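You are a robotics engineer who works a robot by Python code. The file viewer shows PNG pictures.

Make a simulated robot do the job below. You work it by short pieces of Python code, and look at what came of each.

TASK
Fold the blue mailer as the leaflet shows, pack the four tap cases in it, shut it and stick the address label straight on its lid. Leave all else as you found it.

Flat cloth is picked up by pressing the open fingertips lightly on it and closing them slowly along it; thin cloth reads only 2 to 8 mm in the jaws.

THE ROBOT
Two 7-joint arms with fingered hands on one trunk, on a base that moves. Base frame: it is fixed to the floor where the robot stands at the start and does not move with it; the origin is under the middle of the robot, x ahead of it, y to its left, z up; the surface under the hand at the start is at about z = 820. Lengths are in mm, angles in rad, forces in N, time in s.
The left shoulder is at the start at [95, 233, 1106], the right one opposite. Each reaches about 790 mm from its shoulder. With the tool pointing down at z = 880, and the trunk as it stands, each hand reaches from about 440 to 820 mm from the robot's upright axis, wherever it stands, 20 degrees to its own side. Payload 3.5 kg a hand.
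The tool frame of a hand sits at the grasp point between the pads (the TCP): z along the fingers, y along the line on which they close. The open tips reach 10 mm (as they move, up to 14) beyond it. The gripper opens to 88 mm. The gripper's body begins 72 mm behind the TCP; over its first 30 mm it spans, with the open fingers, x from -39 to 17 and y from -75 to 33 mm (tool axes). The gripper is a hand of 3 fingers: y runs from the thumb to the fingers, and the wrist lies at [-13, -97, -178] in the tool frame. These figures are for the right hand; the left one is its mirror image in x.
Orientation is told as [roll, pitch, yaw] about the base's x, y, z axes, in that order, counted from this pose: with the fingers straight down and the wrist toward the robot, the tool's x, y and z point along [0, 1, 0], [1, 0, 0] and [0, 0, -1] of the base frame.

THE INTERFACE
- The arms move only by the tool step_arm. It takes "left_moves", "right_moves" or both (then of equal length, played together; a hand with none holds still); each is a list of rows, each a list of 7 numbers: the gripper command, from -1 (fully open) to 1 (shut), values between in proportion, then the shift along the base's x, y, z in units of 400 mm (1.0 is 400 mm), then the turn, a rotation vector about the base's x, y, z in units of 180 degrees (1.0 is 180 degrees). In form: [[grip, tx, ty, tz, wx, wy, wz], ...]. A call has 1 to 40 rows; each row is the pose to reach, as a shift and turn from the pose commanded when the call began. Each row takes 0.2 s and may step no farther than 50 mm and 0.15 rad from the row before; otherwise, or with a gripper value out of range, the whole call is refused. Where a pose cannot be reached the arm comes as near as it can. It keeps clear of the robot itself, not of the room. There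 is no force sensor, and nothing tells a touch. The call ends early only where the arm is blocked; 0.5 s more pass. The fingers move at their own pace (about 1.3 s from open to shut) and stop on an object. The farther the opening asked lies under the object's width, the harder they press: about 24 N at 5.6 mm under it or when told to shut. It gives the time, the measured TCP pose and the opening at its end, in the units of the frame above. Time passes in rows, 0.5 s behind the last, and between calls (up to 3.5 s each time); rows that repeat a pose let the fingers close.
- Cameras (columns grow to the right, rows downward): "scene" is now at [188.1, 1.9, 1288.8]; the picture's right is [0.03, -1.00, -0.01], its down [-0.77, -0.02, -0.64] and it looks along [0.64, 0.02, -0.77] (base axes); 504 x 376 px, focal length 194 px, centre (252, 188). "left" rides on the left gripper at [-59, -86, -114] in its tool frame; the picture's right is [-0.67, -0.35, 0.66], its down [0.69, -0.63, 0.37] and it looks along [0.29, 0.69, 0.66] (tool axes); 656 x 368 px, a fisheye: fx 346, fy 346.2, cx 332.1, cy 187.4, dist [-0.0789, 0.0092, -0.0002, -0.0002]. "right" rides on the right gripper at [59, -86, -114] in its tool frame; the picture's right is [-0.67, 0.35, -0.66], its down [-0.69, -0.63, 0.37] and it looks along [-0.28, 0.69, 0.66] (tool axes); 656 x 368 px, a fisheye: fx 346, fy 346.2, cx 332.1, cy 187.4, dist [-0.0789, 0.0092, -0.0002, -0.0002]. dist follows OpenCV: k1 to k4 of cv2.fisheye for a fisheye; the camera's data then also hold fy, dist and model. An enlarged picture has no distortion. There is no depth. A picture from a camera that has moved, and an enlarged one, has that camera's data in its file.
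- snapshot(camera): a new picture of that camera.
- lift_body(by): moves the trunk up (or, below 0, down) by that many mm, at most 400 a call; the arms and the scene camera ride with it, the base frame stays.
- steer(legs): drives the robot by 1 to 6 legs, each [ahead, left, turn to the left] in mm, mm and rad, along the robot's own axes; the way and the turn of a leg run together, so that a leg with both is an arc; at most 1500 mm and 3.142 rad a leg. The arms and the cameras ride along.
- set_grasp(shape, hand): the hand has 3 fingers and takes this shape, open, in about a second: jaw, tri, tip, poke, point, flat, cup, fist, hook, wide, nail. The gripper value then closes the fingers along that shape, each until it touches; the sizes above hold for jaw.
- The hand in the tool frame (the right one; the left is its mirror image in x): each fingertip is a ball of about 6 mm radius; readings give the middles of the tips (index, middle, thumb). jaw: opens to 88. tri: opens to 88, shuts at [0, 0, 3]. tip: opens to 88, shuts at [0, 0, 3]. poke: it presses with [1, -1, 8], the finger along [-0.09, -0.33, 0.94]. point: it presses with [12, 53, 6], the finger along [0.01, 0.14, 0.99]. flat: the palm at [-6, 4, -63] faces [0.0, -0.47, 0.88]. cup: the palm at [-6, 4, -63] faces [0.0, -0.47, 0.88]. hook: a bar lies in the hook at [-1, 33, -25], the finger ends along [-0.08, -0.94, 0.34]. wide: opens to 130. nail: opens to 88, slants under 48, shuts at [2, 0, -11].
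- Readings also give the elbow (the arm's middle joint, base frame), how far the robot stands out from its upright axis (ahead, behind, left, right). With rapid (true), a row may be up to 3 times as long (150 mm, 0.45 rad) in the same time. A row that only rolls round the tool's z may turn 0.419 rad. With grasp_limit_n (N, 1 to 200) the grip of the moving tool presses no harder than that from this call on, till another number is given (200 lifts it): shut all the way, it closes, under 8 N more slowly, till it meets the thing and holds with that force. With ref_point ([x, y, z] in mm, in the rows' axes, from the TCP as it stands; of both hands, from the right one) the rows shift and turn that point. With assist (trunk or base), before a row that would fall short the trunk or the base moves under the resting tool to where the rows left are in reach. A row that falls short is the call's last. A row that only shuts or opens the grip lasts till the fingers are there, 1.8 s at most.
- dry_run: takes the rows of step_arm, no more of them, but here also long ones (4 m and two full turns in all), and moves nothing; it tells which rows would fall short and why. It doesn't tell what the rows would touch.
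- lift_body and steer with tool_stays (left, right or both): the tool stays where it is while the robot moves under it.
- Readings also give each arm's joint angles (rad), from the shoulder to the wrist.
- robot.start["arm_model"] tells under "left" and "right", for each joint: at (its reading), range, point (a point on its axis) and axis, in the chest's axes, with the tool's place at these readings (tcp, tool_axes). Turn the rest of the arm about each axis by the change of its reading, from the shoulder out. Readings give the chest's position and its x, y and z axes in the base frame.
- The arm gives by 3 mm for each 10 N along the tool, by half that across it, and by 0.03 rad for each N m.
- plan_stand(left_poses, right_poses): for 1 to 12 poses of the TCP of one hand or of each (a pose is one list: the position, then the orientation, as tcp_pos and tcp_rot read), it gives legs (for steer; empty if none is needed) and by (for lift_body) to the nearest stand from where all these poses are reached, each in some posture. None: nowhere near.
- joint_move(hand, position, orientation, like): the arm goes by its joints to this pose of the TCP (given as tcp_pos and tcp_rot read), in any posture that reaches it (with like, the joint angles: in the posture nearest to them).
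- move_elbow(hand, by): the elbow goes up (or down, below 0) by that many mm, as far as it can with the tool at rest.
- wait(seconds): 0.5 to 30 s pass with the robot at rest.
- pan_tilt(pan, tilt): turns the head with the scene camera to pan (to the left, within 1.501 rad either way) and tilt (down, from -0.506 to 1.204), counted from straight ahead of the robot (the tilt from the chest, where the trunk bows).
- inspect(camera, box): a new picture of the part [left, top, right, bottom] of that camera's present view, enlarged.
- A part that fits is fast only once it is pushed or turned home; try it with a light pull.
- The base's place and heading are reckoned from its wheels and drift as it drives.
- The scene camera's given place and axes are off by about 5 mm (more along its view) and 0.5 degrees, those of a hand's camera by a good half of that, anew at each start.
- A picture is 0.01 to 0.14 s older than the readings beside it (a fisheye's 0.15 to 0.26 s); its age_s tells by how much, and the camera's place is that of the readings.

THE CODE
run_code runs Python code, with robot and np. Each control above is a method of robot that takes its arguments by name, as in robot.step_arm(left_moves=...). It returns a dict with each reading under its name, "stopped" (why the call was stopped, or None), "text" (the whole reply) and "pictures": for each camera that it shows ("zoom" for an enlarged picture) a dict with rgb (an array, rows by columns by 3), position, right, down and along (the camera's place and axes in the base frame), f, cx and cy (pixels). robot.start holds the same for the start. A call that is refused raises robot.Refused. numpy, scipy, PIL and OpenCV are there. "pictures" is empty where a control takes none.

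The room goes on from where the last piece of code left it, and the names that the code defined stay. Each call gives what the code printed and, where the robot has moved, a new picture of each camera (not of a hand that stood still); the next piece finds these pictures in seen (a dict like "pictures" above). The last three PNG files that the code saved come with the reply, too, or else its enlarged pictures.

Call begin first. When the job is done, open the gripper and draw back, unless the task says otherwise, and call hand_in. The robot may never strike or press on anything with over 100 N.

Request:
begin()

```text
The code runs in /workdir/runs/start0.
clock: 0.0
left_tcp_pos: [483.1, 139.2, 1062.9]
left_tcp_rot: [0.0, 0.001, 0.001]
left_width: 87.7
left_shape: jaw
left_fingertips: [[-5.5, 48.4, 2.1], [9.0, 49.2, 3.3], [0.2, -49.7, 0.9]]
left_joint angles: [1.772, 1.185, -0.998, 2.154, 1.977, -1.993, 2.009]
left_elbow: [318.5, 424.2, 1178.5]
right_tcp_pos: [484.1, -282.4, 1086.8]
right_tcp_rot: [-0.001, 0.003, -0.002]
right_width: 87.2
right_shape: jaw
right_fingertips: [[5.2, 49.5, 2.0], [-8.3, 50.5, 3.2], [-0.3, -50.2, 1.4]]
right_joint angles: [1.511, 1.621, -0.766, 2.117, -2.189, 1.745, -2.752]
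right_elbow: [205.9, -502.9, 1179.7]
trunk travel left (down, up): [-175.0, 280.0]
robot x, y, heading: [-2.6, -3.1, -0.002]
stands out: [548.0, 230.0, 489.0, 572.0]
chest position: [35.2, 0.0, 1095.2]
chest axes: [[0.9781, 0.0001, -0.2083], [0.0, 1.0, 0.0005], [0.2083, -0.0005, 0.9781]]
head pan, tilt: [0.028, 0.672]
at 0 s; pictures: scene, right, left
```

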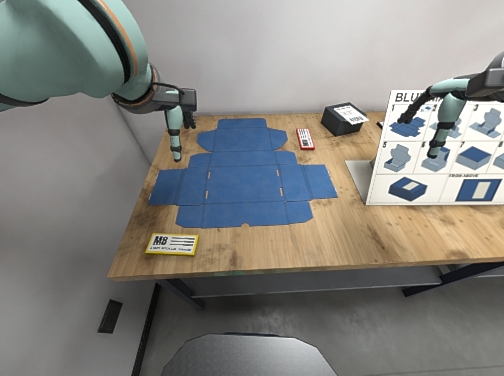

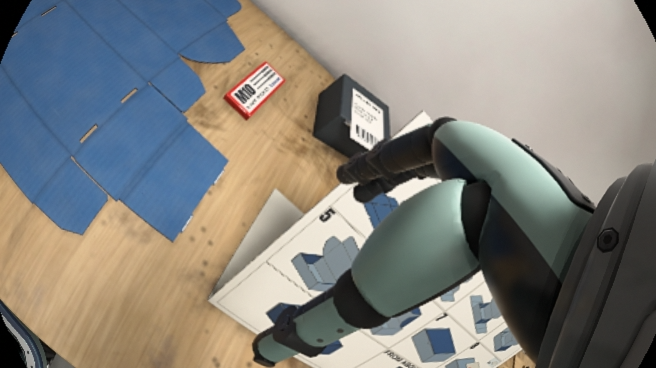

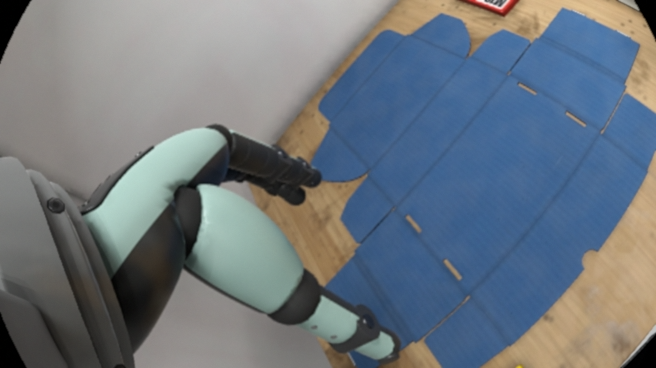

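```python
from PIL import Image
import os, json
print(os.getcwd())
print(robot.start.keys())
print(robot.start['arm_model'])
r=robot.inspect(camera='scene', box=[340,80,504,215])
print(r['text'])
r=robot.inspect(camera='scene', box=[130,100,350,265])
print({k:v for k,v in r['pictures']['zoom'].items() if k!='rgb'}, r['pictures']['zoom']['rgb'].shape)
```

```text
/workdir/runs/start0
dict_keys(['stopped', 'text', 'clock', 'left_tcp_pos', 'left_tcp_rot', 'left_width', 'left_shape', 'left_fingertips', 'left_joint angles', 'left_elbow', 'right_tcp_pos', 'right_tcp_rot', 'right_width', 'right_shape', 'right_fingertips', 'right_joint angles', 'right_elbow', 'trunk travel left (down, up)', 'robot x, y, heading', 'stands out', 'chest position', 'chest axes', 'head pan, tilt', 'pictures', 'arm_model'])
{'left': {'at': [1.77168, 1.18508, -0.99885, 2.15409, 1.97798, -1.99352, 2.00905], 'range': [[-1.15192, 2.96706], [-0.40143, 2.56563], [-2.56563, 2.56563], [0.03491, 2.51327], [-2.86234, 2.86234], [-2.86234, 2.86234], [-3.00197, 3.00197]], 'point': [[36.0, 173.5, 0.5], [55.5, 233.9, 23.4], [111.4, 297.3, 55.1], [257.2, 425.0, 142.9], [289.7, 341.7, 177.6], [309.0, 152.3, 217.1], [350.6, 152.3, 181.1]], 'axis': [[0.0009, -0.9555, -0.2951], [-0.2028, -0.2891, 0.9356], [-0.6193, -0.7022, -0.3512], [0.5811, -0.1091, -0.8065], [-0.0996, 0.974, -0.2035], [-0.8914, 0.3667, -0.2666], [-0.7565, 0.0004, 0.6539]], 'slides': [False, False, False, False, False, False, False], 'tcp': [441.2, 139.5, 63.7], 'tool_axes': [[-0.0005, 1.0, -0.0012], [0.9776, 0.0008, 0.2106], [0.2106, -0.0011, -0.9776]]}, 'right': {'at': [1.51215, 1.62211, -0.76568, 2.11743, -2.18882, 1.7455, -2.75151], 'range': [[-1.15192, 2.96706], [-0.40143, 2.56563], [-2.56563, 2.56563], [0.03491, 2.51327], [-2.86234, 2.86234], [-2.86234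, 2.86234], [-3.00197, 3.00197]], 'point': [[36.0, -172.5, 0.7], [55.8, -234.3, 18.7], [77.9, -318.3, 43.5], [150.0, -503.9, 118.6], [210.7, -448.7, 168.4], [304.0, -294.2, 240.6], [345.6, -294.2, 204.6]], 'axis': [[-0.0011, -0.9552, 0.296], [-0.0554, -0.2955, -0.9538], [0.2447, -0.9301, 0.2739], [-0.6595, 0.0475, 0.7502], [0.4801, 0.7946, 0.3717], [0.1627, 0.8008, -0.5764], [0.7562, -0.0001, -0.6543]], 'slides': [False, False, False, False, False, False, False], 'tcp': [436.1, -281.5, 87.1], 'tool_axes': [[-0.0001, 1.0, -0.0002], [0.9777, 0.0002, 0.2102], [0.2102, -0.0002, -0.9777]]}}
2.79 times; it has an f, cx and cy of its own
{'position': array([ 188.1,    1.9, 1288.8]), 'right': array([ 0.0277, -0.9996, -0.0064]), 'down': array([-0.772 , -0.0173, -0.6354]), 'along': array([ 0.635 ,  0.0225, -0.7722]), 'f': 442.4, 'cx': 279.3, 'cy': 200.5, 'age_s': 0.099} (376, 504, 3)
at 0 s; pictures: 002_zoom.png, 003_zoom.png
```

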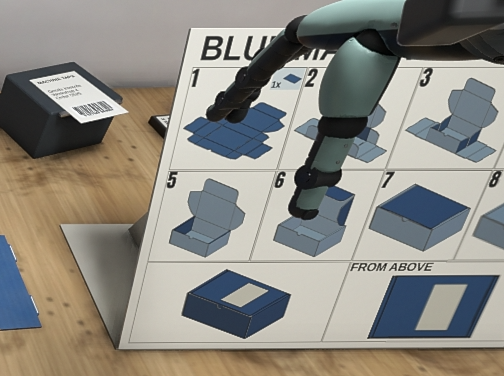

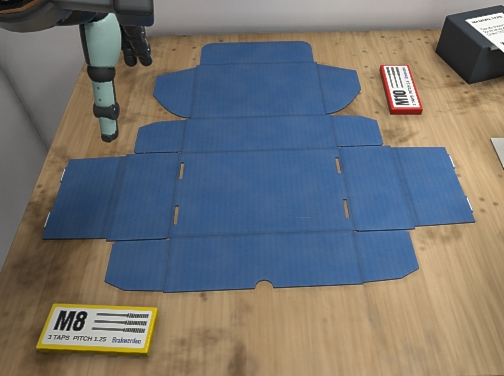

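```python
from scipy.spatial.transform import Rotation as Rot
import cv2
S=dict(robot.start)
def upd(r):
    for k,v in r.items():
        if k not in('pictures','text'): S[k]=v
    if r.get('stopped'): print('STOPPED:',r['stopped'])
    return r
r=upd(robot.pan_tilt(pan=-0.6,tilt=0.6))
print(r['text'])
rows=[[-1,0,0.0+0.025*i/4,0.1*i/1.0/1.0*0.5,0,0,0] for i in range(1,5)]
print(robot.dry_run(right_moves=rows)['text'])
```

```text
clock: 1.4
left_tcp_pos: [483.2, 138.7, 1063.0]
left_tcp_rot: [0.0, 0.001, 0.003]
left_width: 87.7
left_shape: jaw
left_fingertips: [[-5.5, 48.4, 2.1], [9.0, 49.2, 3.3], [0.2, -49.7, 0.9]]
left_joint angles: [1.773, 1.183, -1.0, 2.152, 1.979, -1.995, 2.011]
left_elbow: [318.5, 424.2, 1178.5]
right_tcp_pos: [484.4, -282.7, 1086.6]
right_tcp_rot: [0.001, 0.003, -0.002]
right_width: 87.2
right_shape: jaw
right_fingertips: [[5.2, 49.5, 2.0], [-8.3, 50.5, 3.2], [-0.3, -50.2, 1.4]]
right_joint angles: [1.511, 1.621, -0.766, 2.115, -2.189, 1.745, -2.752]
right_elbow: [205.9, -502.9, 1179.7]
trunk travel left (down, up): [-175.0, 280.0]
robot x, y, heading: [-2.6, -3.1, -0.002]
stands out: [548.0, 230.0, 488.0, 572.0]
chest position: [35.2, -0.1, 1095.2]
chest axes: [[0.9781, 0.0001, -0.2083], [0.0, 1.0, 0.0006], [0.2083, -0.0006, 0.9781]]
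head pan, tilt: [-0.602, 0.6]
every row is in reach
right fingertips at the last pose, as now bent (base frame): [[532.0, -267.0, 1166.0], [533.0, -281.0, 1165.0], [433.0, -272.0, 1167.0]]
at 1 s; pictures: scene
```

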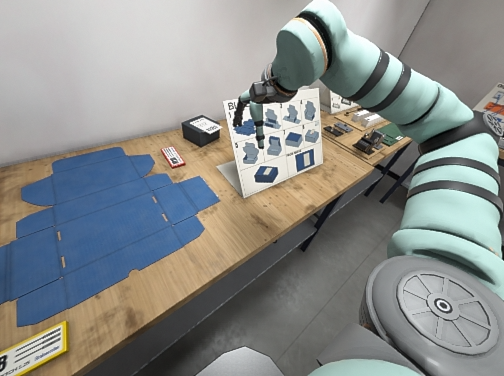

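```python
rows=[[-1,0,0.3*i/5,0.25*i/5,0,0,0] for i in range(1,6)]
print(robot.dry_run(right_moves=rows)['text'])
r=upd(robot.step_arm(right_moves=rows))
print(r['right_tcp_pos'],r['right_elbow'])
r=robot.inspect(camera='scene', box=[215,85,335,200])
```

```text
every row is in reach
right fingertips at the last pose, as now bent (base frame): [[532.0, -157.0, 1186.0], [533.0, -171.0, 1185.0], [433.0, -162.0, 1187.0]]
[483.6, -164.7, 1187.6] [291.4, -419.0, 1243.2]
at 4 s; pictures: scene, right, 009_zoom.png
```

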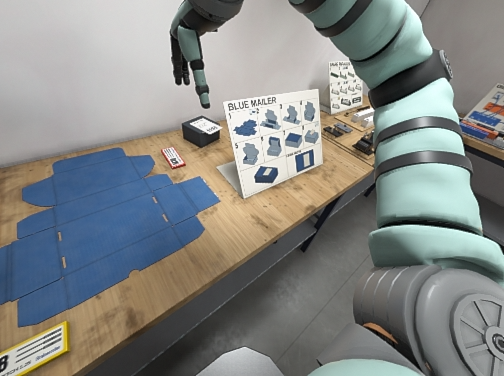

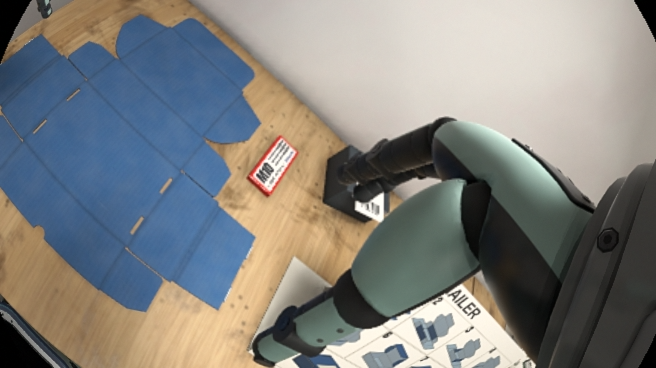

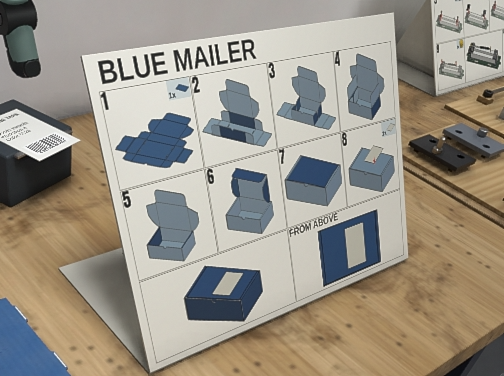

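```python
def zoom(cam,box,name=None,scale=2):
    r=robot.inspect(camera=cam, box=[int(b) for b in box])
    p=r['pictures']['zoom']
    if name:
        im=Image.fromarray(p['rgb']); im=im.resize((im.width*scale,im.height*scale),Image.BICUBIC); im.save(name)
    return p
zoom('scene',[228,100,284,142],'a.png')
zoom('scene',[268,96,324,138],'b.png')
zoom('scene',[238,125,322,188],'c.png')
```

```text
at 4 s; pictures: a.png, b.png, c.png
```

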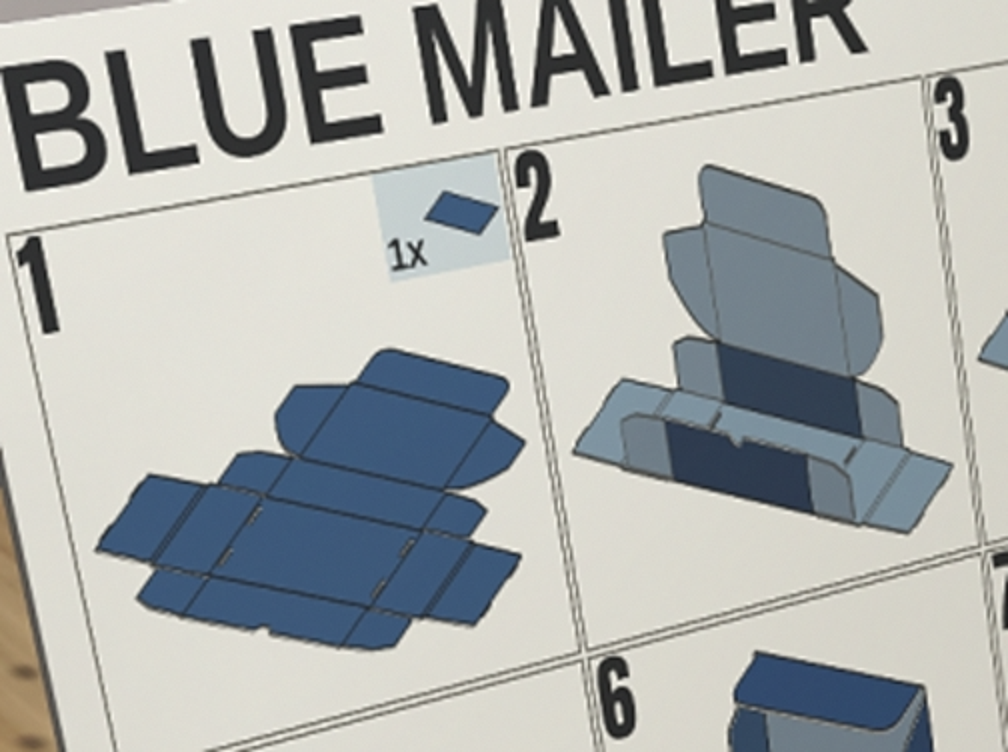

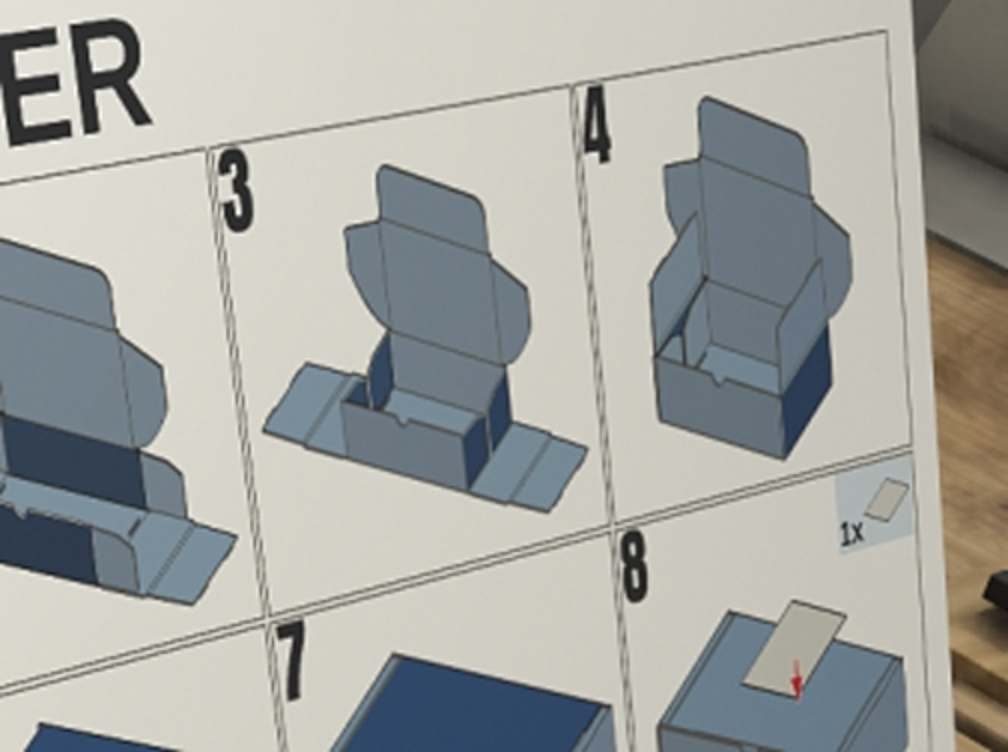

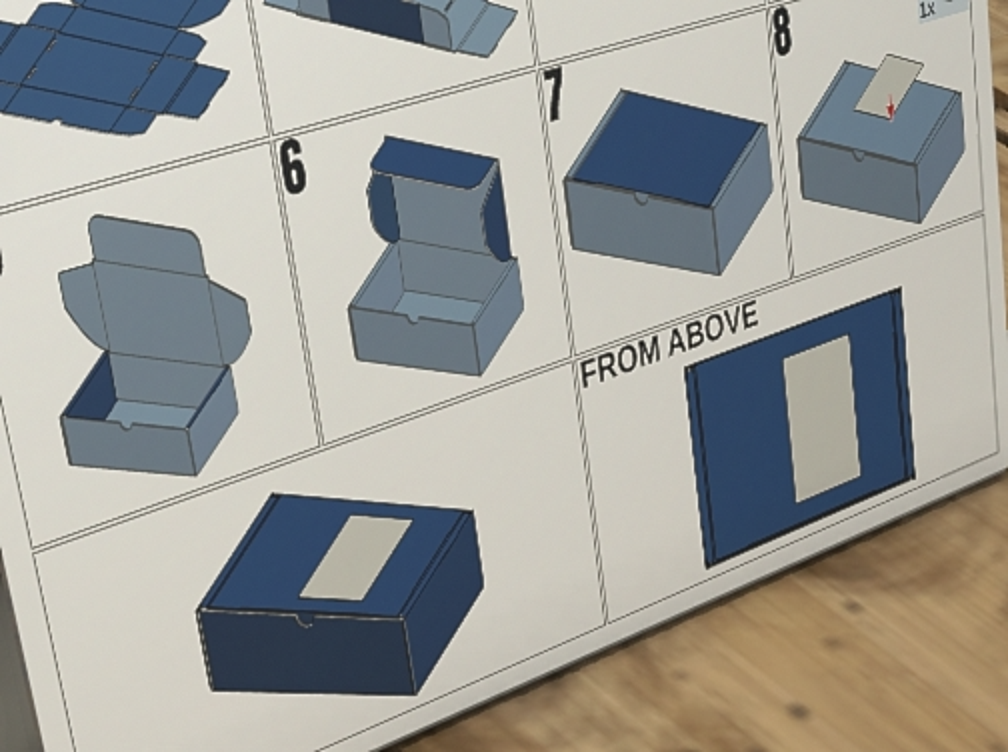

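```python
zoom('scene',[312,70,440,175],'a.png')
zoom('scene',[150,105,240,175],'b.png')
r=upd(robot.pan_tilt(pan=0.0,tilt=0.67))
rows=[[-1,0,0.15*i/5,0.3*i/5,0,0,0] for i in range(1,6)]
r=upd(robot.step_arm(left_moves=rows))
```

```text
at 7 s; pictures: scene, left, a.png, b.png
```

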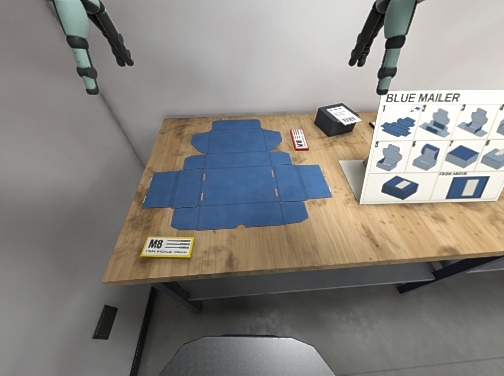

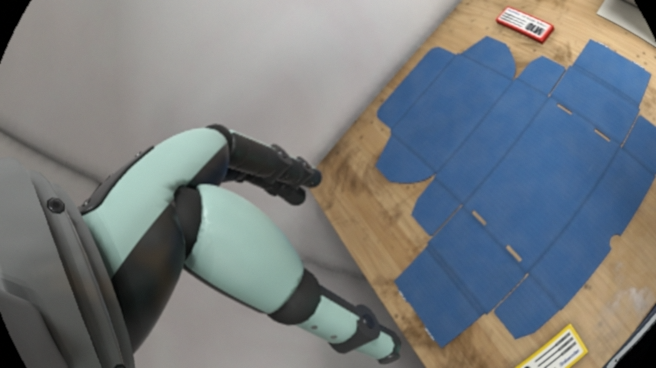

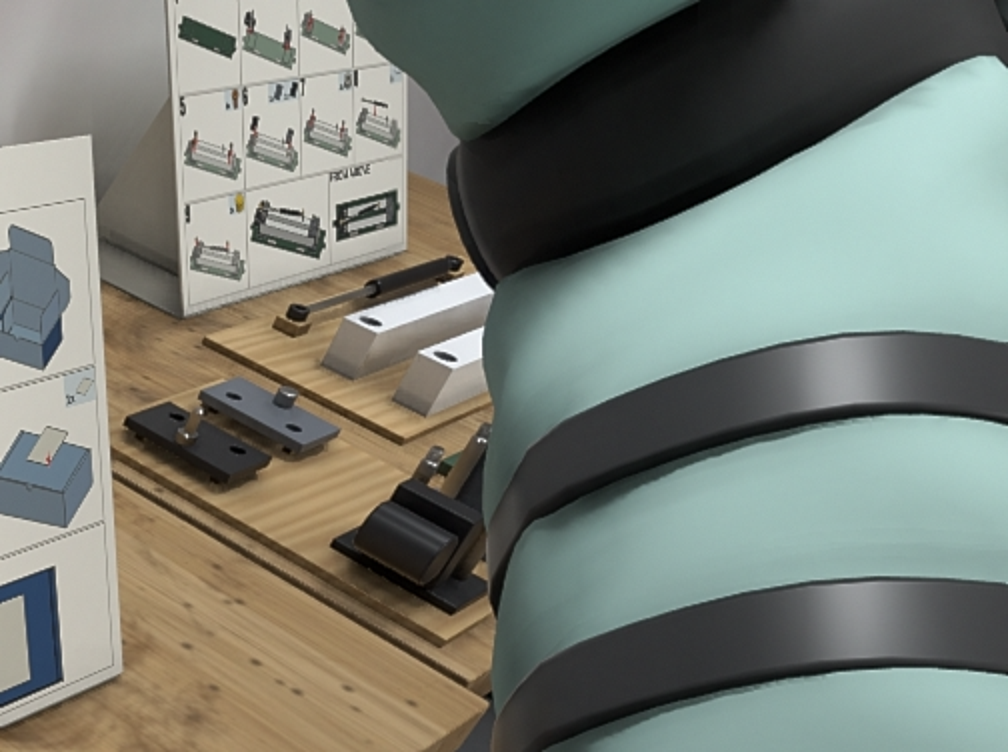

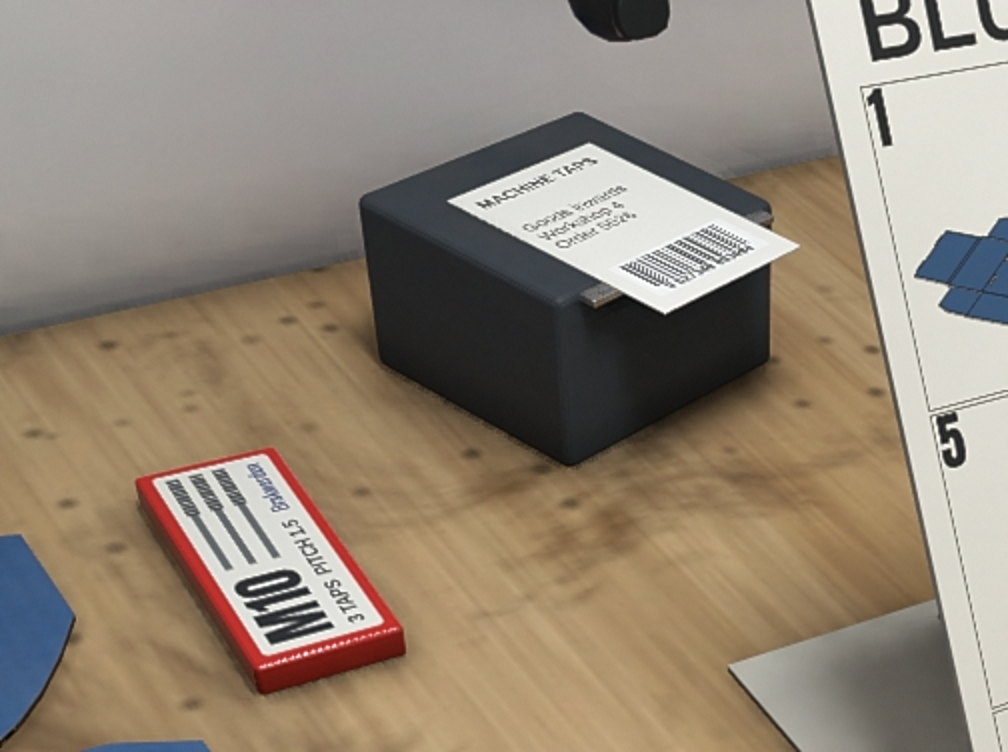

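```python
def ray(p,u,v):
    if 'dist' in p and p.get('model','')!='' and np.any(np.array(p['dist'])!=0):
        K=np.array([[p['f'],0,p['cx']],[0,p.get('fy',p['f']),p['cy']],[0,0,1.]])
        xd=(u-p['cx'])/K[0,0]; yd=(v-p['cy'])/K[1,1]
        td=np.hypot(xd,yd); k=p['dist']; t=td
        for _ in range(20):
            f=t*(1+k[0]*t**2+k[1]*t**4+k[2]*t**6+k[3]*t**8)-td
            df=1+3*k[0]*t**2+5*k[1]*t**4+7*k[2]*t**6+9*k[3]*t**8
            t-=f/df
        s=np.sin(t)/max(td,1e-9)
        d=xd*s*np.array(p['right'])+yd*s*np.array(p['down'])+np.cos(t)*np.array(p['along'])
    else:
        d=(u-p['cx'])/p['f']*np.array(p['right'])+(v-p['cy'])/p['f']*np.array(p['down'])+np.array(p['along'])
    return np.array(p['position'],float),d/np.linalg.norm(d)
def onz(p,u,v,z):
    o,d=ray(p,u,v); return o+d*(z-o[2])/d[2]
def onplane(p,u,v,p0,n):
    o,d=ray(p,u,v); n=np.array(n,float); return o+d*((np.array(p0)-o)@n)/(d@n)
def proj(p,X):
    X=np.atleast_2d(np.array(X,float))-np.array(p['position'])
    x=X@np.array(p['right']);y=X@np.array(p['down']);z=X@np.array(p['along'])
    if 'dist' in p and np.any(np.array(p['dist'])!=0):
        r=np.hypot(x,y); t=np.arctan2(r,z);k=p['dist']
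        td=t*(1+k[0]*t**2+k[1]*t**4+k[2]*t**6+k[3]*t**8)
        return np.stack([p['cx']+p['f']*td*x/np.maximum(r,1e-9),p['cy']+p.get('fy',p['f'])*td*y/np.maximum(r,1e-9)],1)
    return np.stack([p['cx']+p['f']*x/z,p['cy']+p['f']*y/z],1)
def tri(obs):
    A=np.zeros((3,3));b=np.zeros(3)
    for p,u,v in obs:
        o,d=ray(p,u,v);M=np.eye(3)-np.outer(d,d);A+=M;b+=M@o
    X=np.linalg.solve(A,b)
    res=[np.linalg.norm(np.cross(X-ray(p,u,v)[0],ray(p,u,v)[1])) for p,u,v in obs]
    return X,np.round(res,1)
def ortho(p,x0,x1,y0,y1,z,s=2.0):
    # image up = +x, left = +y ; s px per mm
    xs=np.arange(x1,x0,-1/s); ys=np.arange(y1,y0,-1/s)
    XX,YY=np.meshgrid(xs,ys,indexing='ij')
    uv=proj(p,np.stack([XX.ravel(),YY.ravel(),np.full(XX.size,z)],1)).reshape(XX.shape+(2,)).astype(np.float32)
    return cv2.remap(p['rgb'],uv[...,0],uv[...,1],cv2.INTER_CUBIC)
def grid(im,x0,x1,y0,y1,s,step=50):
    im=im.copy()
    for x in range(int(np.ceil(x0/step))*step,int(x1),step):
        v=int(round((x1-x)*s)); ov=im.copy(); cv2.line(ov,(0,v),(im.shape[1],v),(255,255,0),1); im=cv2.addWeighted(ov,0.35,im,0.65,0); cv2.putText(im,str(x),(2,v-2),0,0.4,(255,255,255),1)
    for y in range(int(np.ceil(y0/step))*step,int(y1),step):
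        u=int(round((y1-y)*s)); ov=im.copy(); cv2.line(ov,(u,0),(u,im.shape[0]),(255,255,0),1); im=cv2.addWeighted(ov,0.35,im,0.65,0); cv2.putText(im,str(y),(u+2,12),0,0.4,(255,255,255),1)
    return im
print({k:v for k,v in seen['left'].items() if k!='rgb'})
pz=zoom('scene',[135,112,340,236])
Image.fromarray(grid(ortho(pz,480,1080,-250,400,820,1.6),480,1080,-250,400,1.6)).save('a.png')
pl=seen['left']
Image.fromarray(grid(ortho(pl,480,1080,-250,400,820,1.6),480,1080,-250,400,1.6)).save('b.png')
pr=robot.snapshot(camera='right')['pictures']['right']
Image.fromarray(grid(ortho(pr,480,1080,-250,400,820,1.6),480,1080,-250,400,1.6)).save('c.png')
```

```text
{'position': array([ 397.3,  142.8, 1298.5]), 'right': array([-0.3489, -0.6706, -0.6547]), 'down': array([-0.6308,  0.6847, -0.365 ]), 'along': array([ 0.693 ,  0.2856, -0.6619]), 'f': 346.0, 'cx': 332.1, 'cy': 187.4, 'fy': 346.2, 'dist': array([-0.0789,  0.0092, -0.0002, -0.0002]), 'model': 'fisheye', 'age_s': 0.188}
at 7 s; pictures: a.png, b.png, c.png
```

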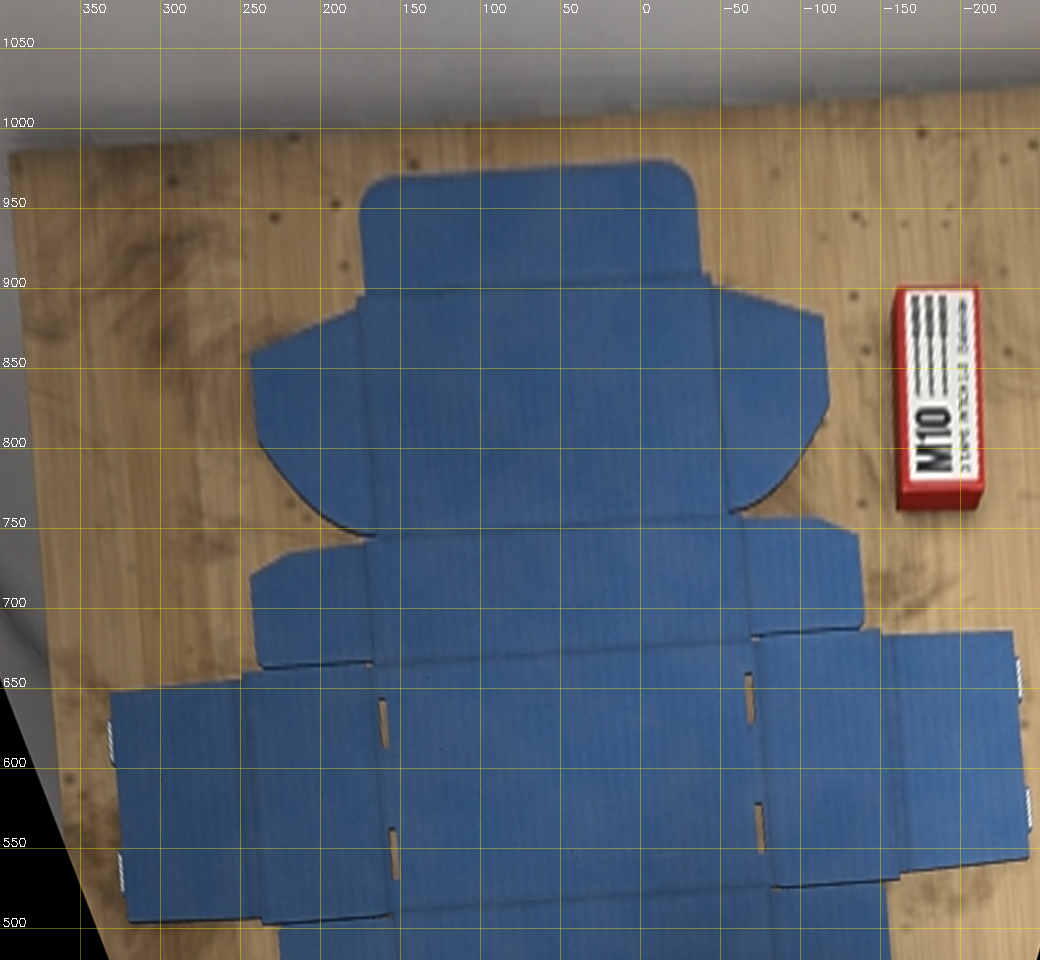

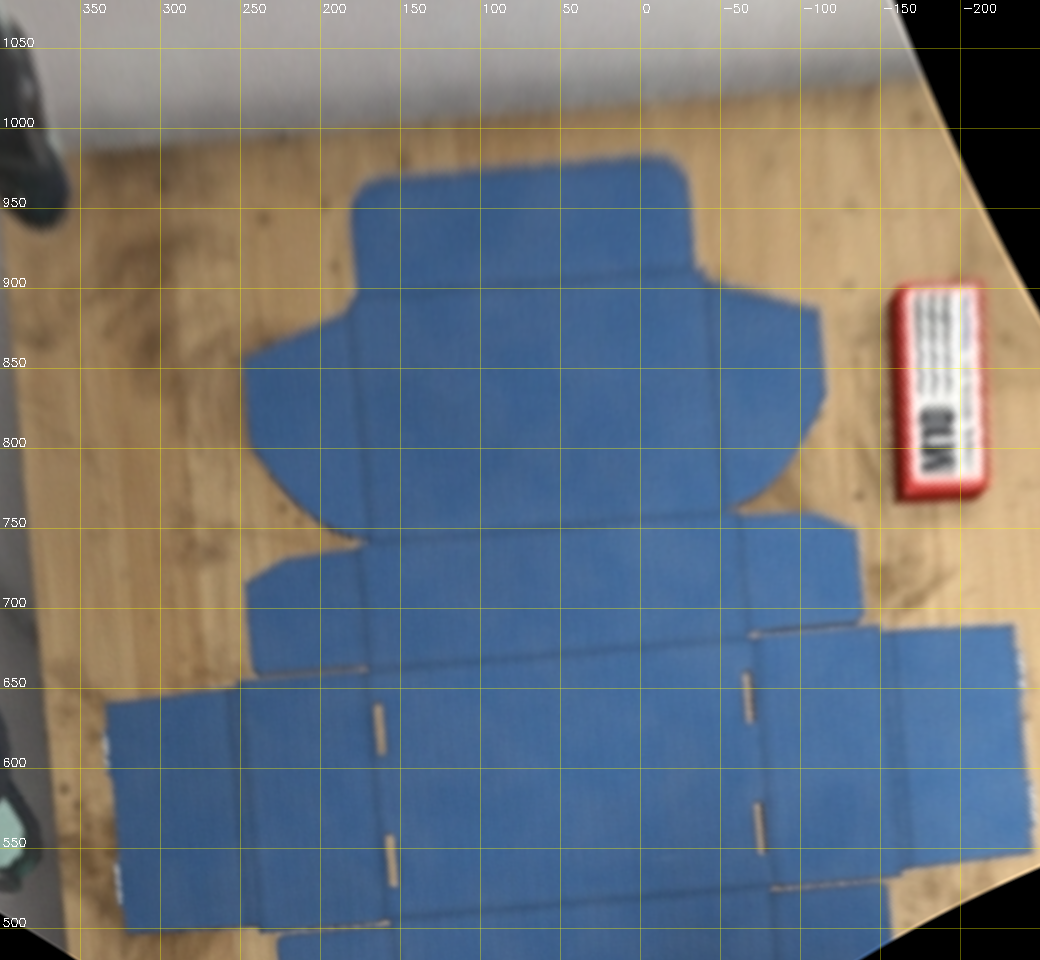

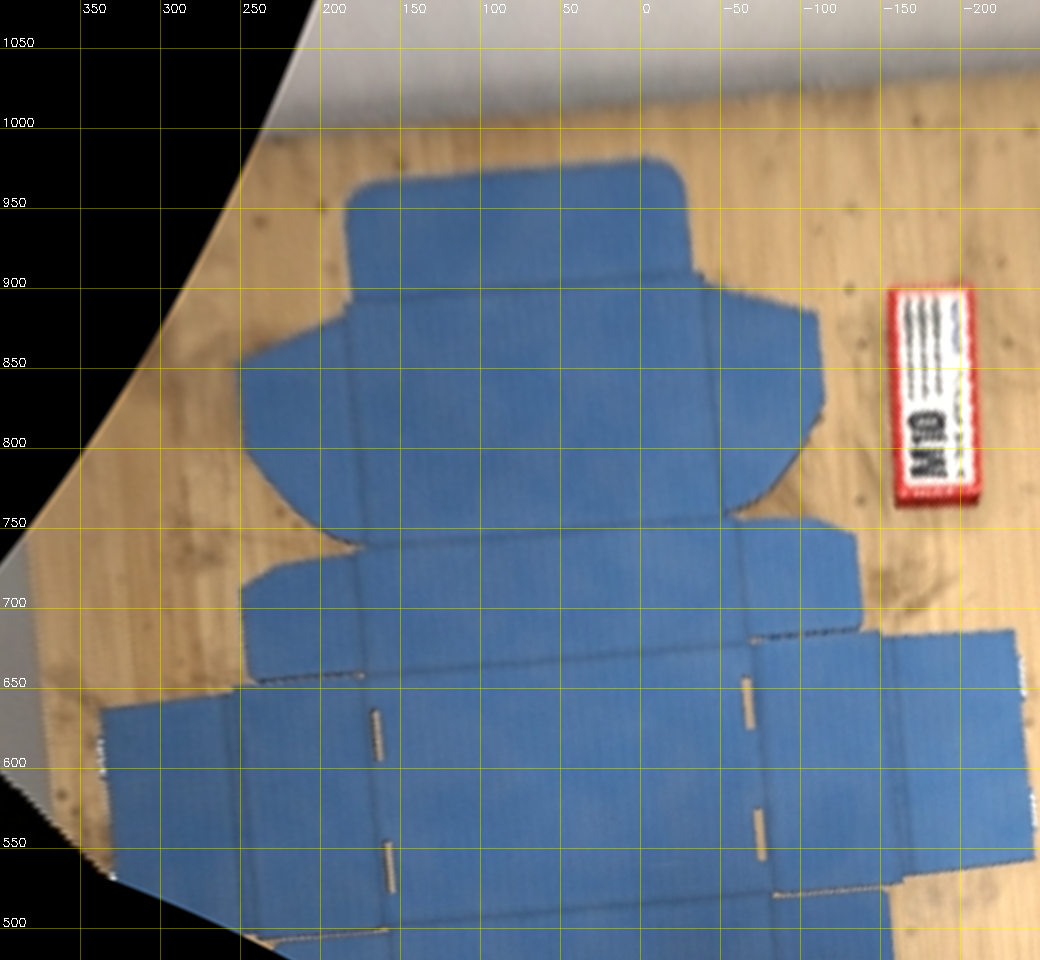

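```python
R0=np.array([[0,1,0],[1,0,0],[0,0,-1]],float).T
def rpy2R(r): return Rot.from_euler('xyz',r).as_matrix()@R0
def R2rpy(R): return Rot.from_matrix(R@R0.T).as_euler('xyz')
def meas(h): return np.array(S[h+'_tcp_pos'],float), rpy2R(S[h+'_tcp_rot'])
CMD={h:list(meas(h))+[-1.0] for h in('left','right')}
def sync(h=None):
    for k in ([h] if h else ['left','right']):
        CMD[k][0],CMD[k][1]=meas(k)
def interp(h,wps,step=30,astep=0.12):
    # wps: list of (pos,R,grip) (None=keep) -> list of dense poses
    p,R,g=CMD[h]; out=[]
    for w in wps:
        p2=p if w[0] is None else np.array(w[0],float); R2=R if w[1] is None else w[1]; g2=g if (len(w)<3 or w[2] is None) else w[2]
        rv=Rot.from_matrix(R2@R.T).as_rotvec()
        n=max(1,int(np.ceil(np.linalg.norm(p2-p)/step)),int(np.ceil(np.linalg.norm(rv)/astep)))
        for i in range(1,n+1):
            t=i/n; out.append((p+(p2-p)*t,Rot.from_rotvec(rv*t).as_matrix()@R,g+(g2-g)*t))
        p,R,g=p2,R2,g2
    return out
def torows(h,poses):
    p0,Rb,_=CMD[h]
    return [[float(np.clip(g,-1,1))]+list((p-p0)/400)+list(Rot.from_matrix(R@Rb.T).as_rotvec()/np.pi) for p,R,g in poses]
def play(L=None,Rr=None,verbose=True,**kw):
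    n=max(len(L or []),len(Rr or []))
    if L: L=L+[L[-1]]*(n-len(L))
    if Rr: Rr=Rr+[Rr[-1]]*(n-len(Rr))
    r=None
    for i in range(0,n,40):
        a={}
        if L: a['left_moves']=torows('left',L[i:i+40])
        if Rr: a['right_moves']=torows('right',Rr[i:i+40])
        r=upd(robot.step_arm(**a,**kw))
        if L: CMD['left']=list(L[i:i+40][-1])
        if Rr: CMD['right']=list(Rr[i:i+40][-1])
        if r['stopped']:
            print(r['text'][:600])
            if L: sync('left')
            if Rr: sync('right')
            break
    if verbose:
        for h,on in(('left',L),('right',Rr)):
            if on:
                p,R=meas(h); print(h,'at',np.round(p,1),'err',np.round(p-CMD[h][0],1),'rot err',np.round(Rot.from_matrix(R@CMD[h][1].T).as_rotvec(),3),'w',S[h+'_width'])
    return r
def go(h,wps,step=30,astep=0.12,**kw):
    P=interp(h,wps,step,astep)
    return play(L=P,**kw) if h=='left' else play(Rr=P,**kw)
def go2(wl,wr,step=30,astep=0.12,**kw):
    return play(L=interp('left',wl,step,astep),Rr=interp('right',wr,step,astep),**kw)
def dry(h,wps):
    P=interp(h,wps,400,1.0)
    t=robot.dry_run(**{h+'_moves':torows(h,P)})['text']; print(t); return t
dry('right',[([600,-380,1190],rpy2R([0,0,-0.8]))])
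pz2=zoom('scene',[100,160,340,290])
Image.fromarray(grid(ortho(pz2,300,700,-250,400,820,1.6),300,700,-250,400,1.6)).save('a.png')
```

```text
every row is in reach
right fingertips at the last pose, as now bent (base frame): [[637.0, -410.0, 1188.0], [628.0, -421.0, 1187.0], [565.0, -343.0, 1189.0]]
at 7 s; pictures: scene, a.png
```

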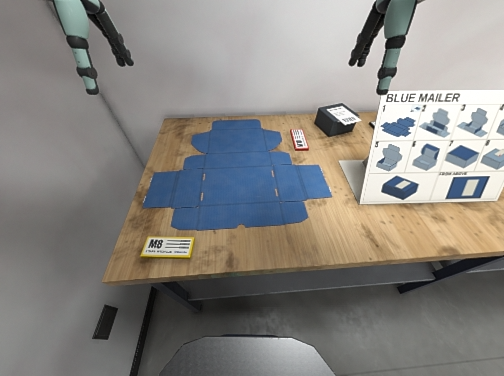

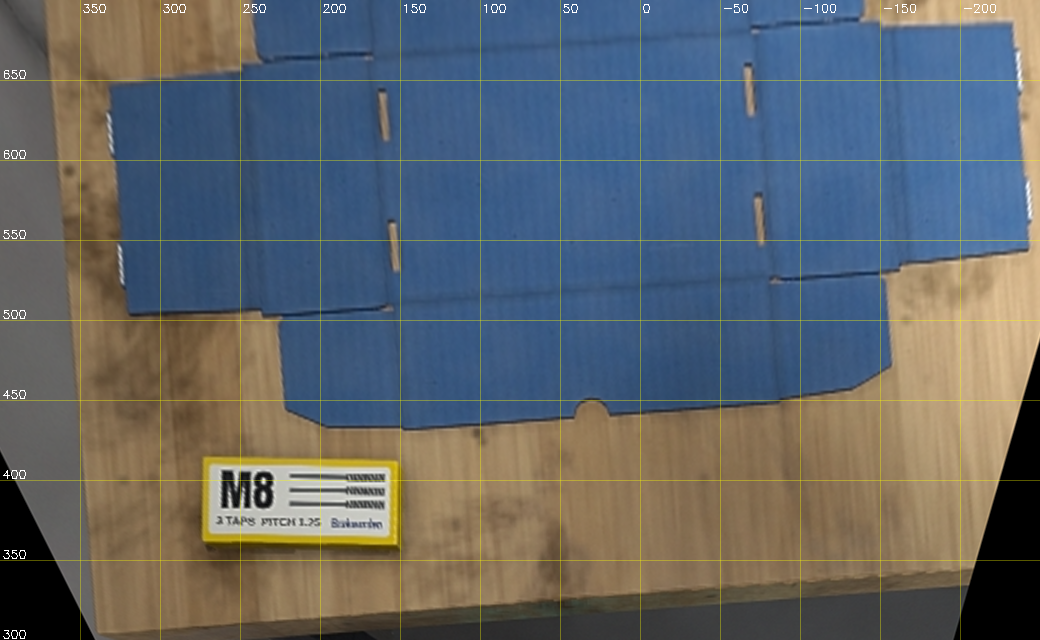

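```python
dry('right',[([620,-400,1200],rpy2R([0,0,-0.9]))])
r=go('right',[([620,-400,1200],rpy2R([0,0,-0.9]))],step=45,astep=0.14)
```

```text
every row is in reach
right fingertips at the last pose, as now bent (base frame): [[654.0, -434.0, 1198.0], [644.0, -443.0, 1197.0], [588.0, -359.0, 1199.0]]
right at [ 620.1 -399.5 1198.3] err [ 0.1  0.5 -1.7] rot err [-0.001 -0.002 -0.001] w 87.9
at 9 s; pictures: scene, right
```

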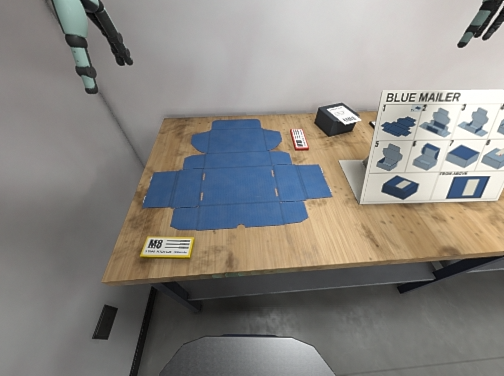

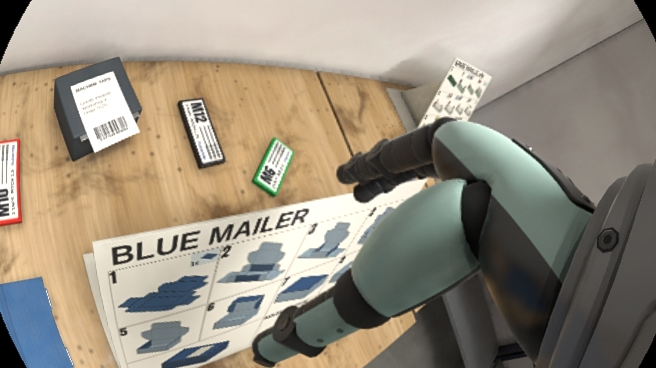

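```python
pr2=seen['right']
pzr=zoom('right',[0,30,330,260])
Image.fromarray(grid(ortho(pzr,600,1100,-850,-150,820,1.5),600,1100,-850,-150,1.5)).save('a.png')
ps=seen['scene']
print('leaflet bottom left',onz(ps,360,204,820),'base back left',onz(ps,338,160,820))
print('leaflet top left',tri([(ps,382,90),(pr2,93,241)]))
zoom('right',[30,40,170,170],'b.png')
```

```text
leaflet bottom left [ 516.95425588 -317.57465986  820.        ] base back left [ 708.1445826  -306.74644915  820.        ]
leaflet top left (array([ 666.48510252, -313.09511266, 1081.14897283]), array([1.4, 1.4]))
at 9 s; pictures: a.png, b.png
```

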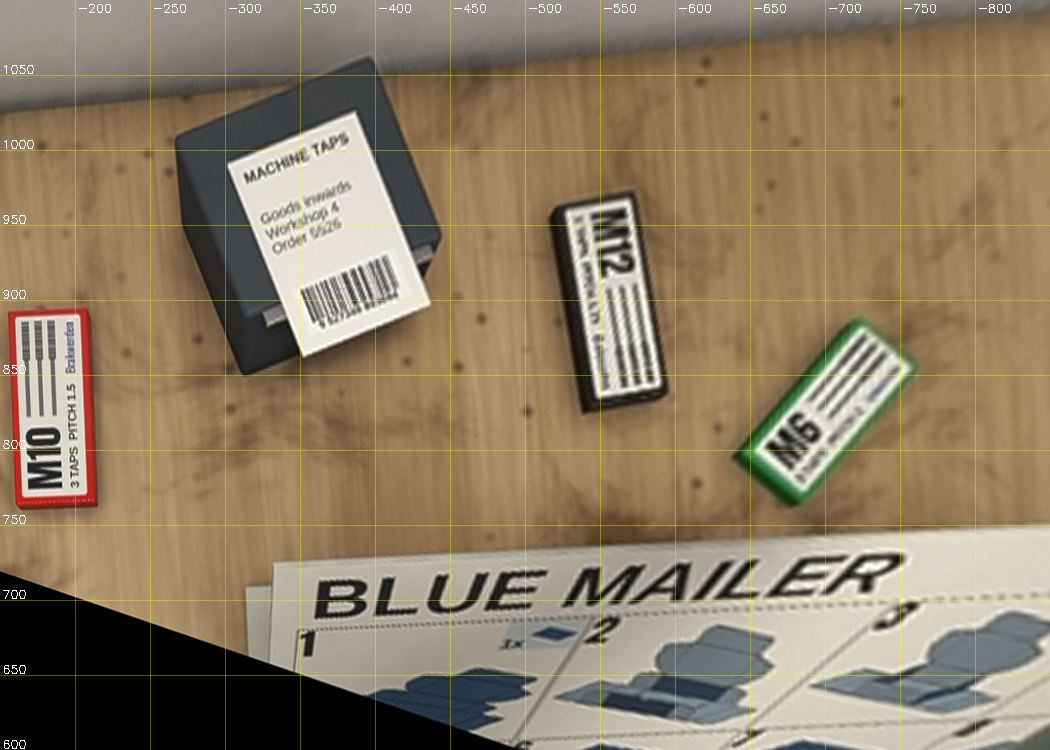

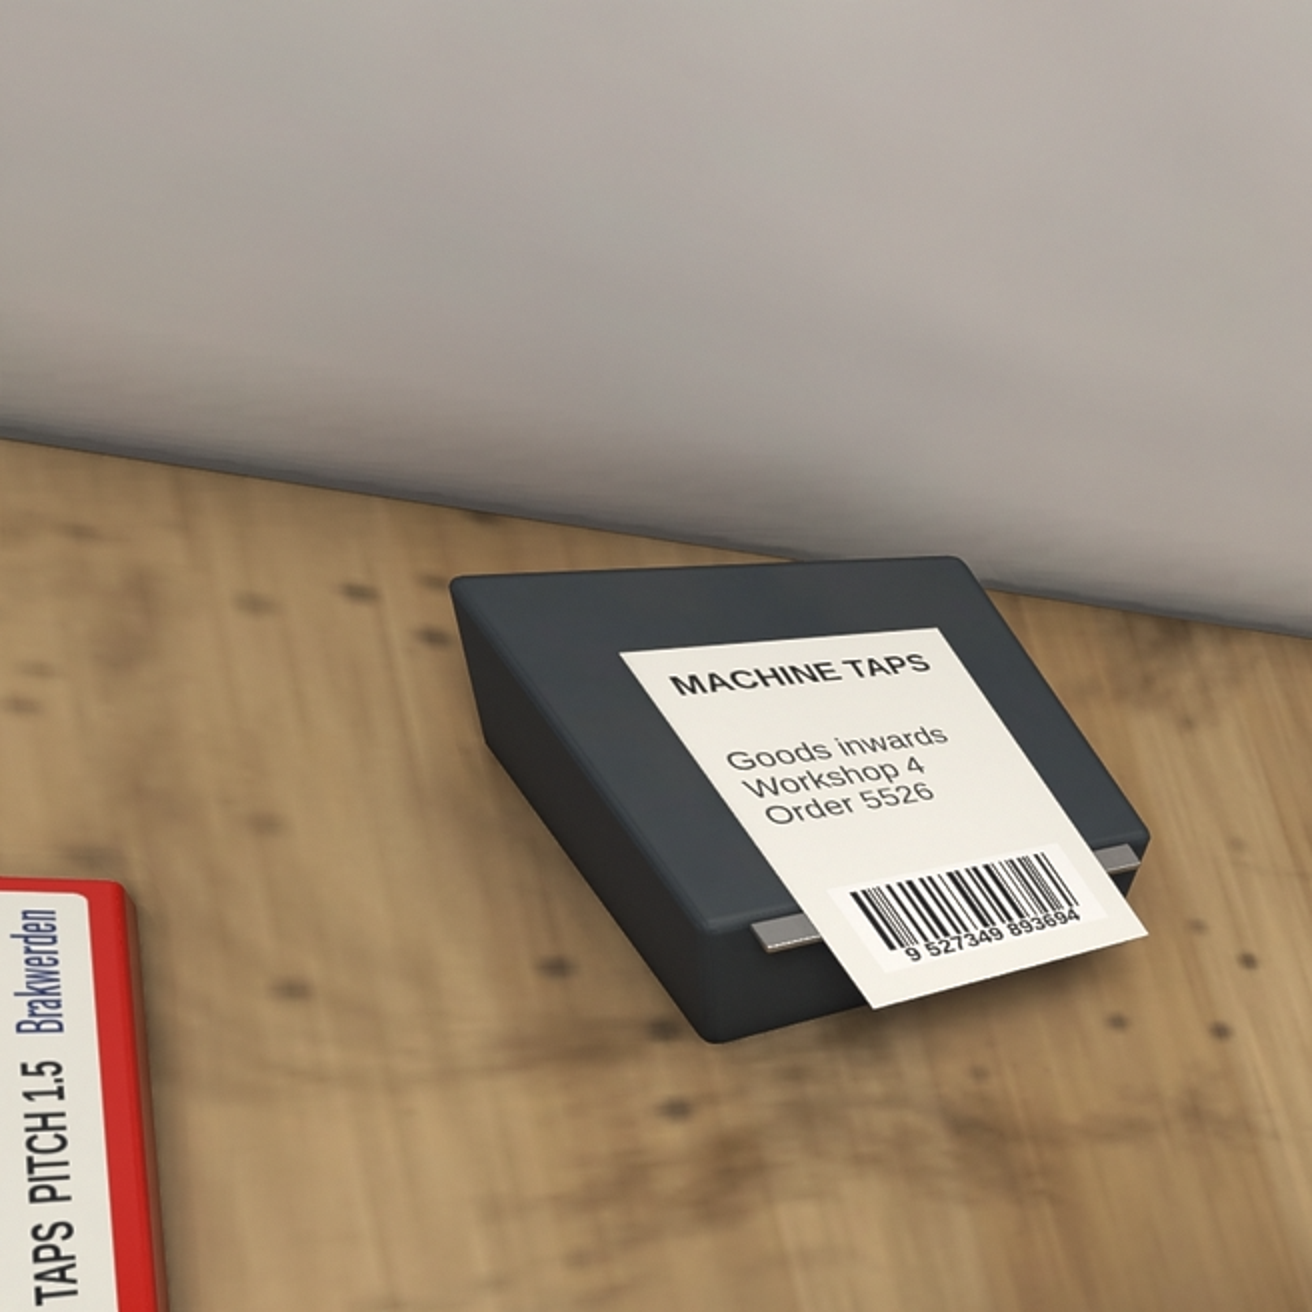

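```python
r=go('right',[([500,-150,1150],rpy2R([0,0,0])),([450,-100,950],None)],step=45,astep=0.14)
r=upd(robot.set_grasp(shape='nail',hand='right'))
print(r['text'])
```

```text
right at [446.1 -99.8 950.5] err [-3.9  0.2  0.5] rot err [ 0.001 -0.005  0.006] w 87.9
clock: 12.9
left_tcp_pos: [482.4, 200.5, 1185.2]
left_tcp_rot: [0.0, 0.001, 0.001]
left_width: 87.7
left_shape: jaw
left_fingertips: [[-5.5, 48.4, 2.1], [9.0, 49.2, 3.3], [0.2, -49.7, 0.9]]
left_joint angles: [1.958, 1.33, -0.915, 1.925, 2.297, -2.142, 1.794]
left_elbow: [276.5, 439.4, 1230.6]
right_tcp_pos: [448.1, -98.2, 950.0]
right_tcp_rot: [0.001, -0.004, 0.006]
right_width: 87.4
right_shape: nail
right_fingertips: [[1.4, 49.3, 1.9], [-7.7, -2.1, -37.2], [-0.3, -50.2, 1.4]]
right_joint angles: [1.901, 1.079, -1.503, 2.347, -2.583, 1.695, -1.887]
right_elbow: [339.6, -393.8, 1196.5]
trunk travel left (down, up): [-175.0, 280.0]
robot x, y, heading: [-2.6, -3.1, -0.002]
stands out: [547.0, 230.0, 512.0, 459.0]
chest position: [33.6, 0.9, 1098.0]
chest axes: [[0.9788, -0.0001, -0.205], [0.0, 1.0, -0.0003], [0.205, 0.0003, 0.9788]]
head pan, tilt: [0.002, 0.668]
at 13 s; pictures: scene, right
```

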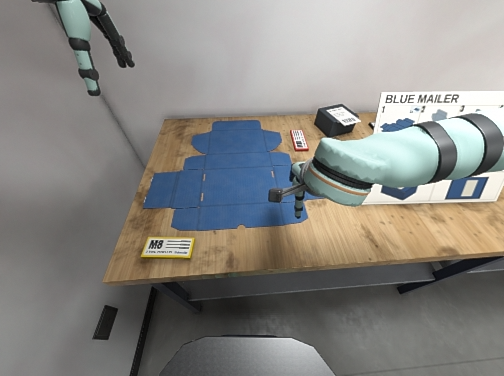

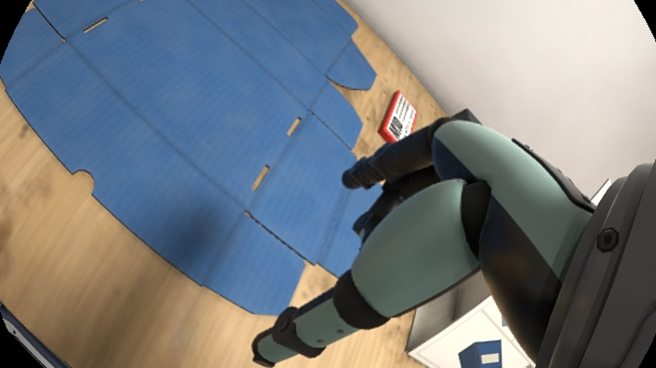

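```python
for g in (-0.2,0.2,0.6,1.0):
    r=go('right',[(None,None,g)],verbose=False); print(g,S['right_width'],S['right_fingertips'])
r=go('right',[(None,None,0.4)]); print(S['right_fingertips'])
zoom('right',[230,170,400,300],'a.png',1)
zoom('right',[40,150,200,290],'b.png',1)
```

```text
-0.2 54.9 [[0.5, 30.7, -6.0], [-7.8, -2.8, -40.0], [-0.1, -30.9, -8.3]]
0.2 35.2 [[0.9, 23.1, -10.7], [-7.8, -2.8, -40.0], [1.2, -24.4, -11.5]]
0.6 17.0 [[1.7, 13.9, -10.1], [-8.2, -3.4, -40.1], [0.9, -14.4, -12.7]]
1.0 0.0 [[3.0, 3.1, -10.1], [-6.4, -2.5, -39.9], [2.3, -6.3, -10.6]]
right at [448.1 -98.2 950. ] err [-1.9  1.8  0. ] rot err [ 0.001 -0.004  0.006] w 26.0
[[0.8, 19.0, -11.0], [-7.8, -3.0, -40.1], [0.5, -20.4, -11.3]]
at 19 s; pictures: scene, right, a.png, b.png
```

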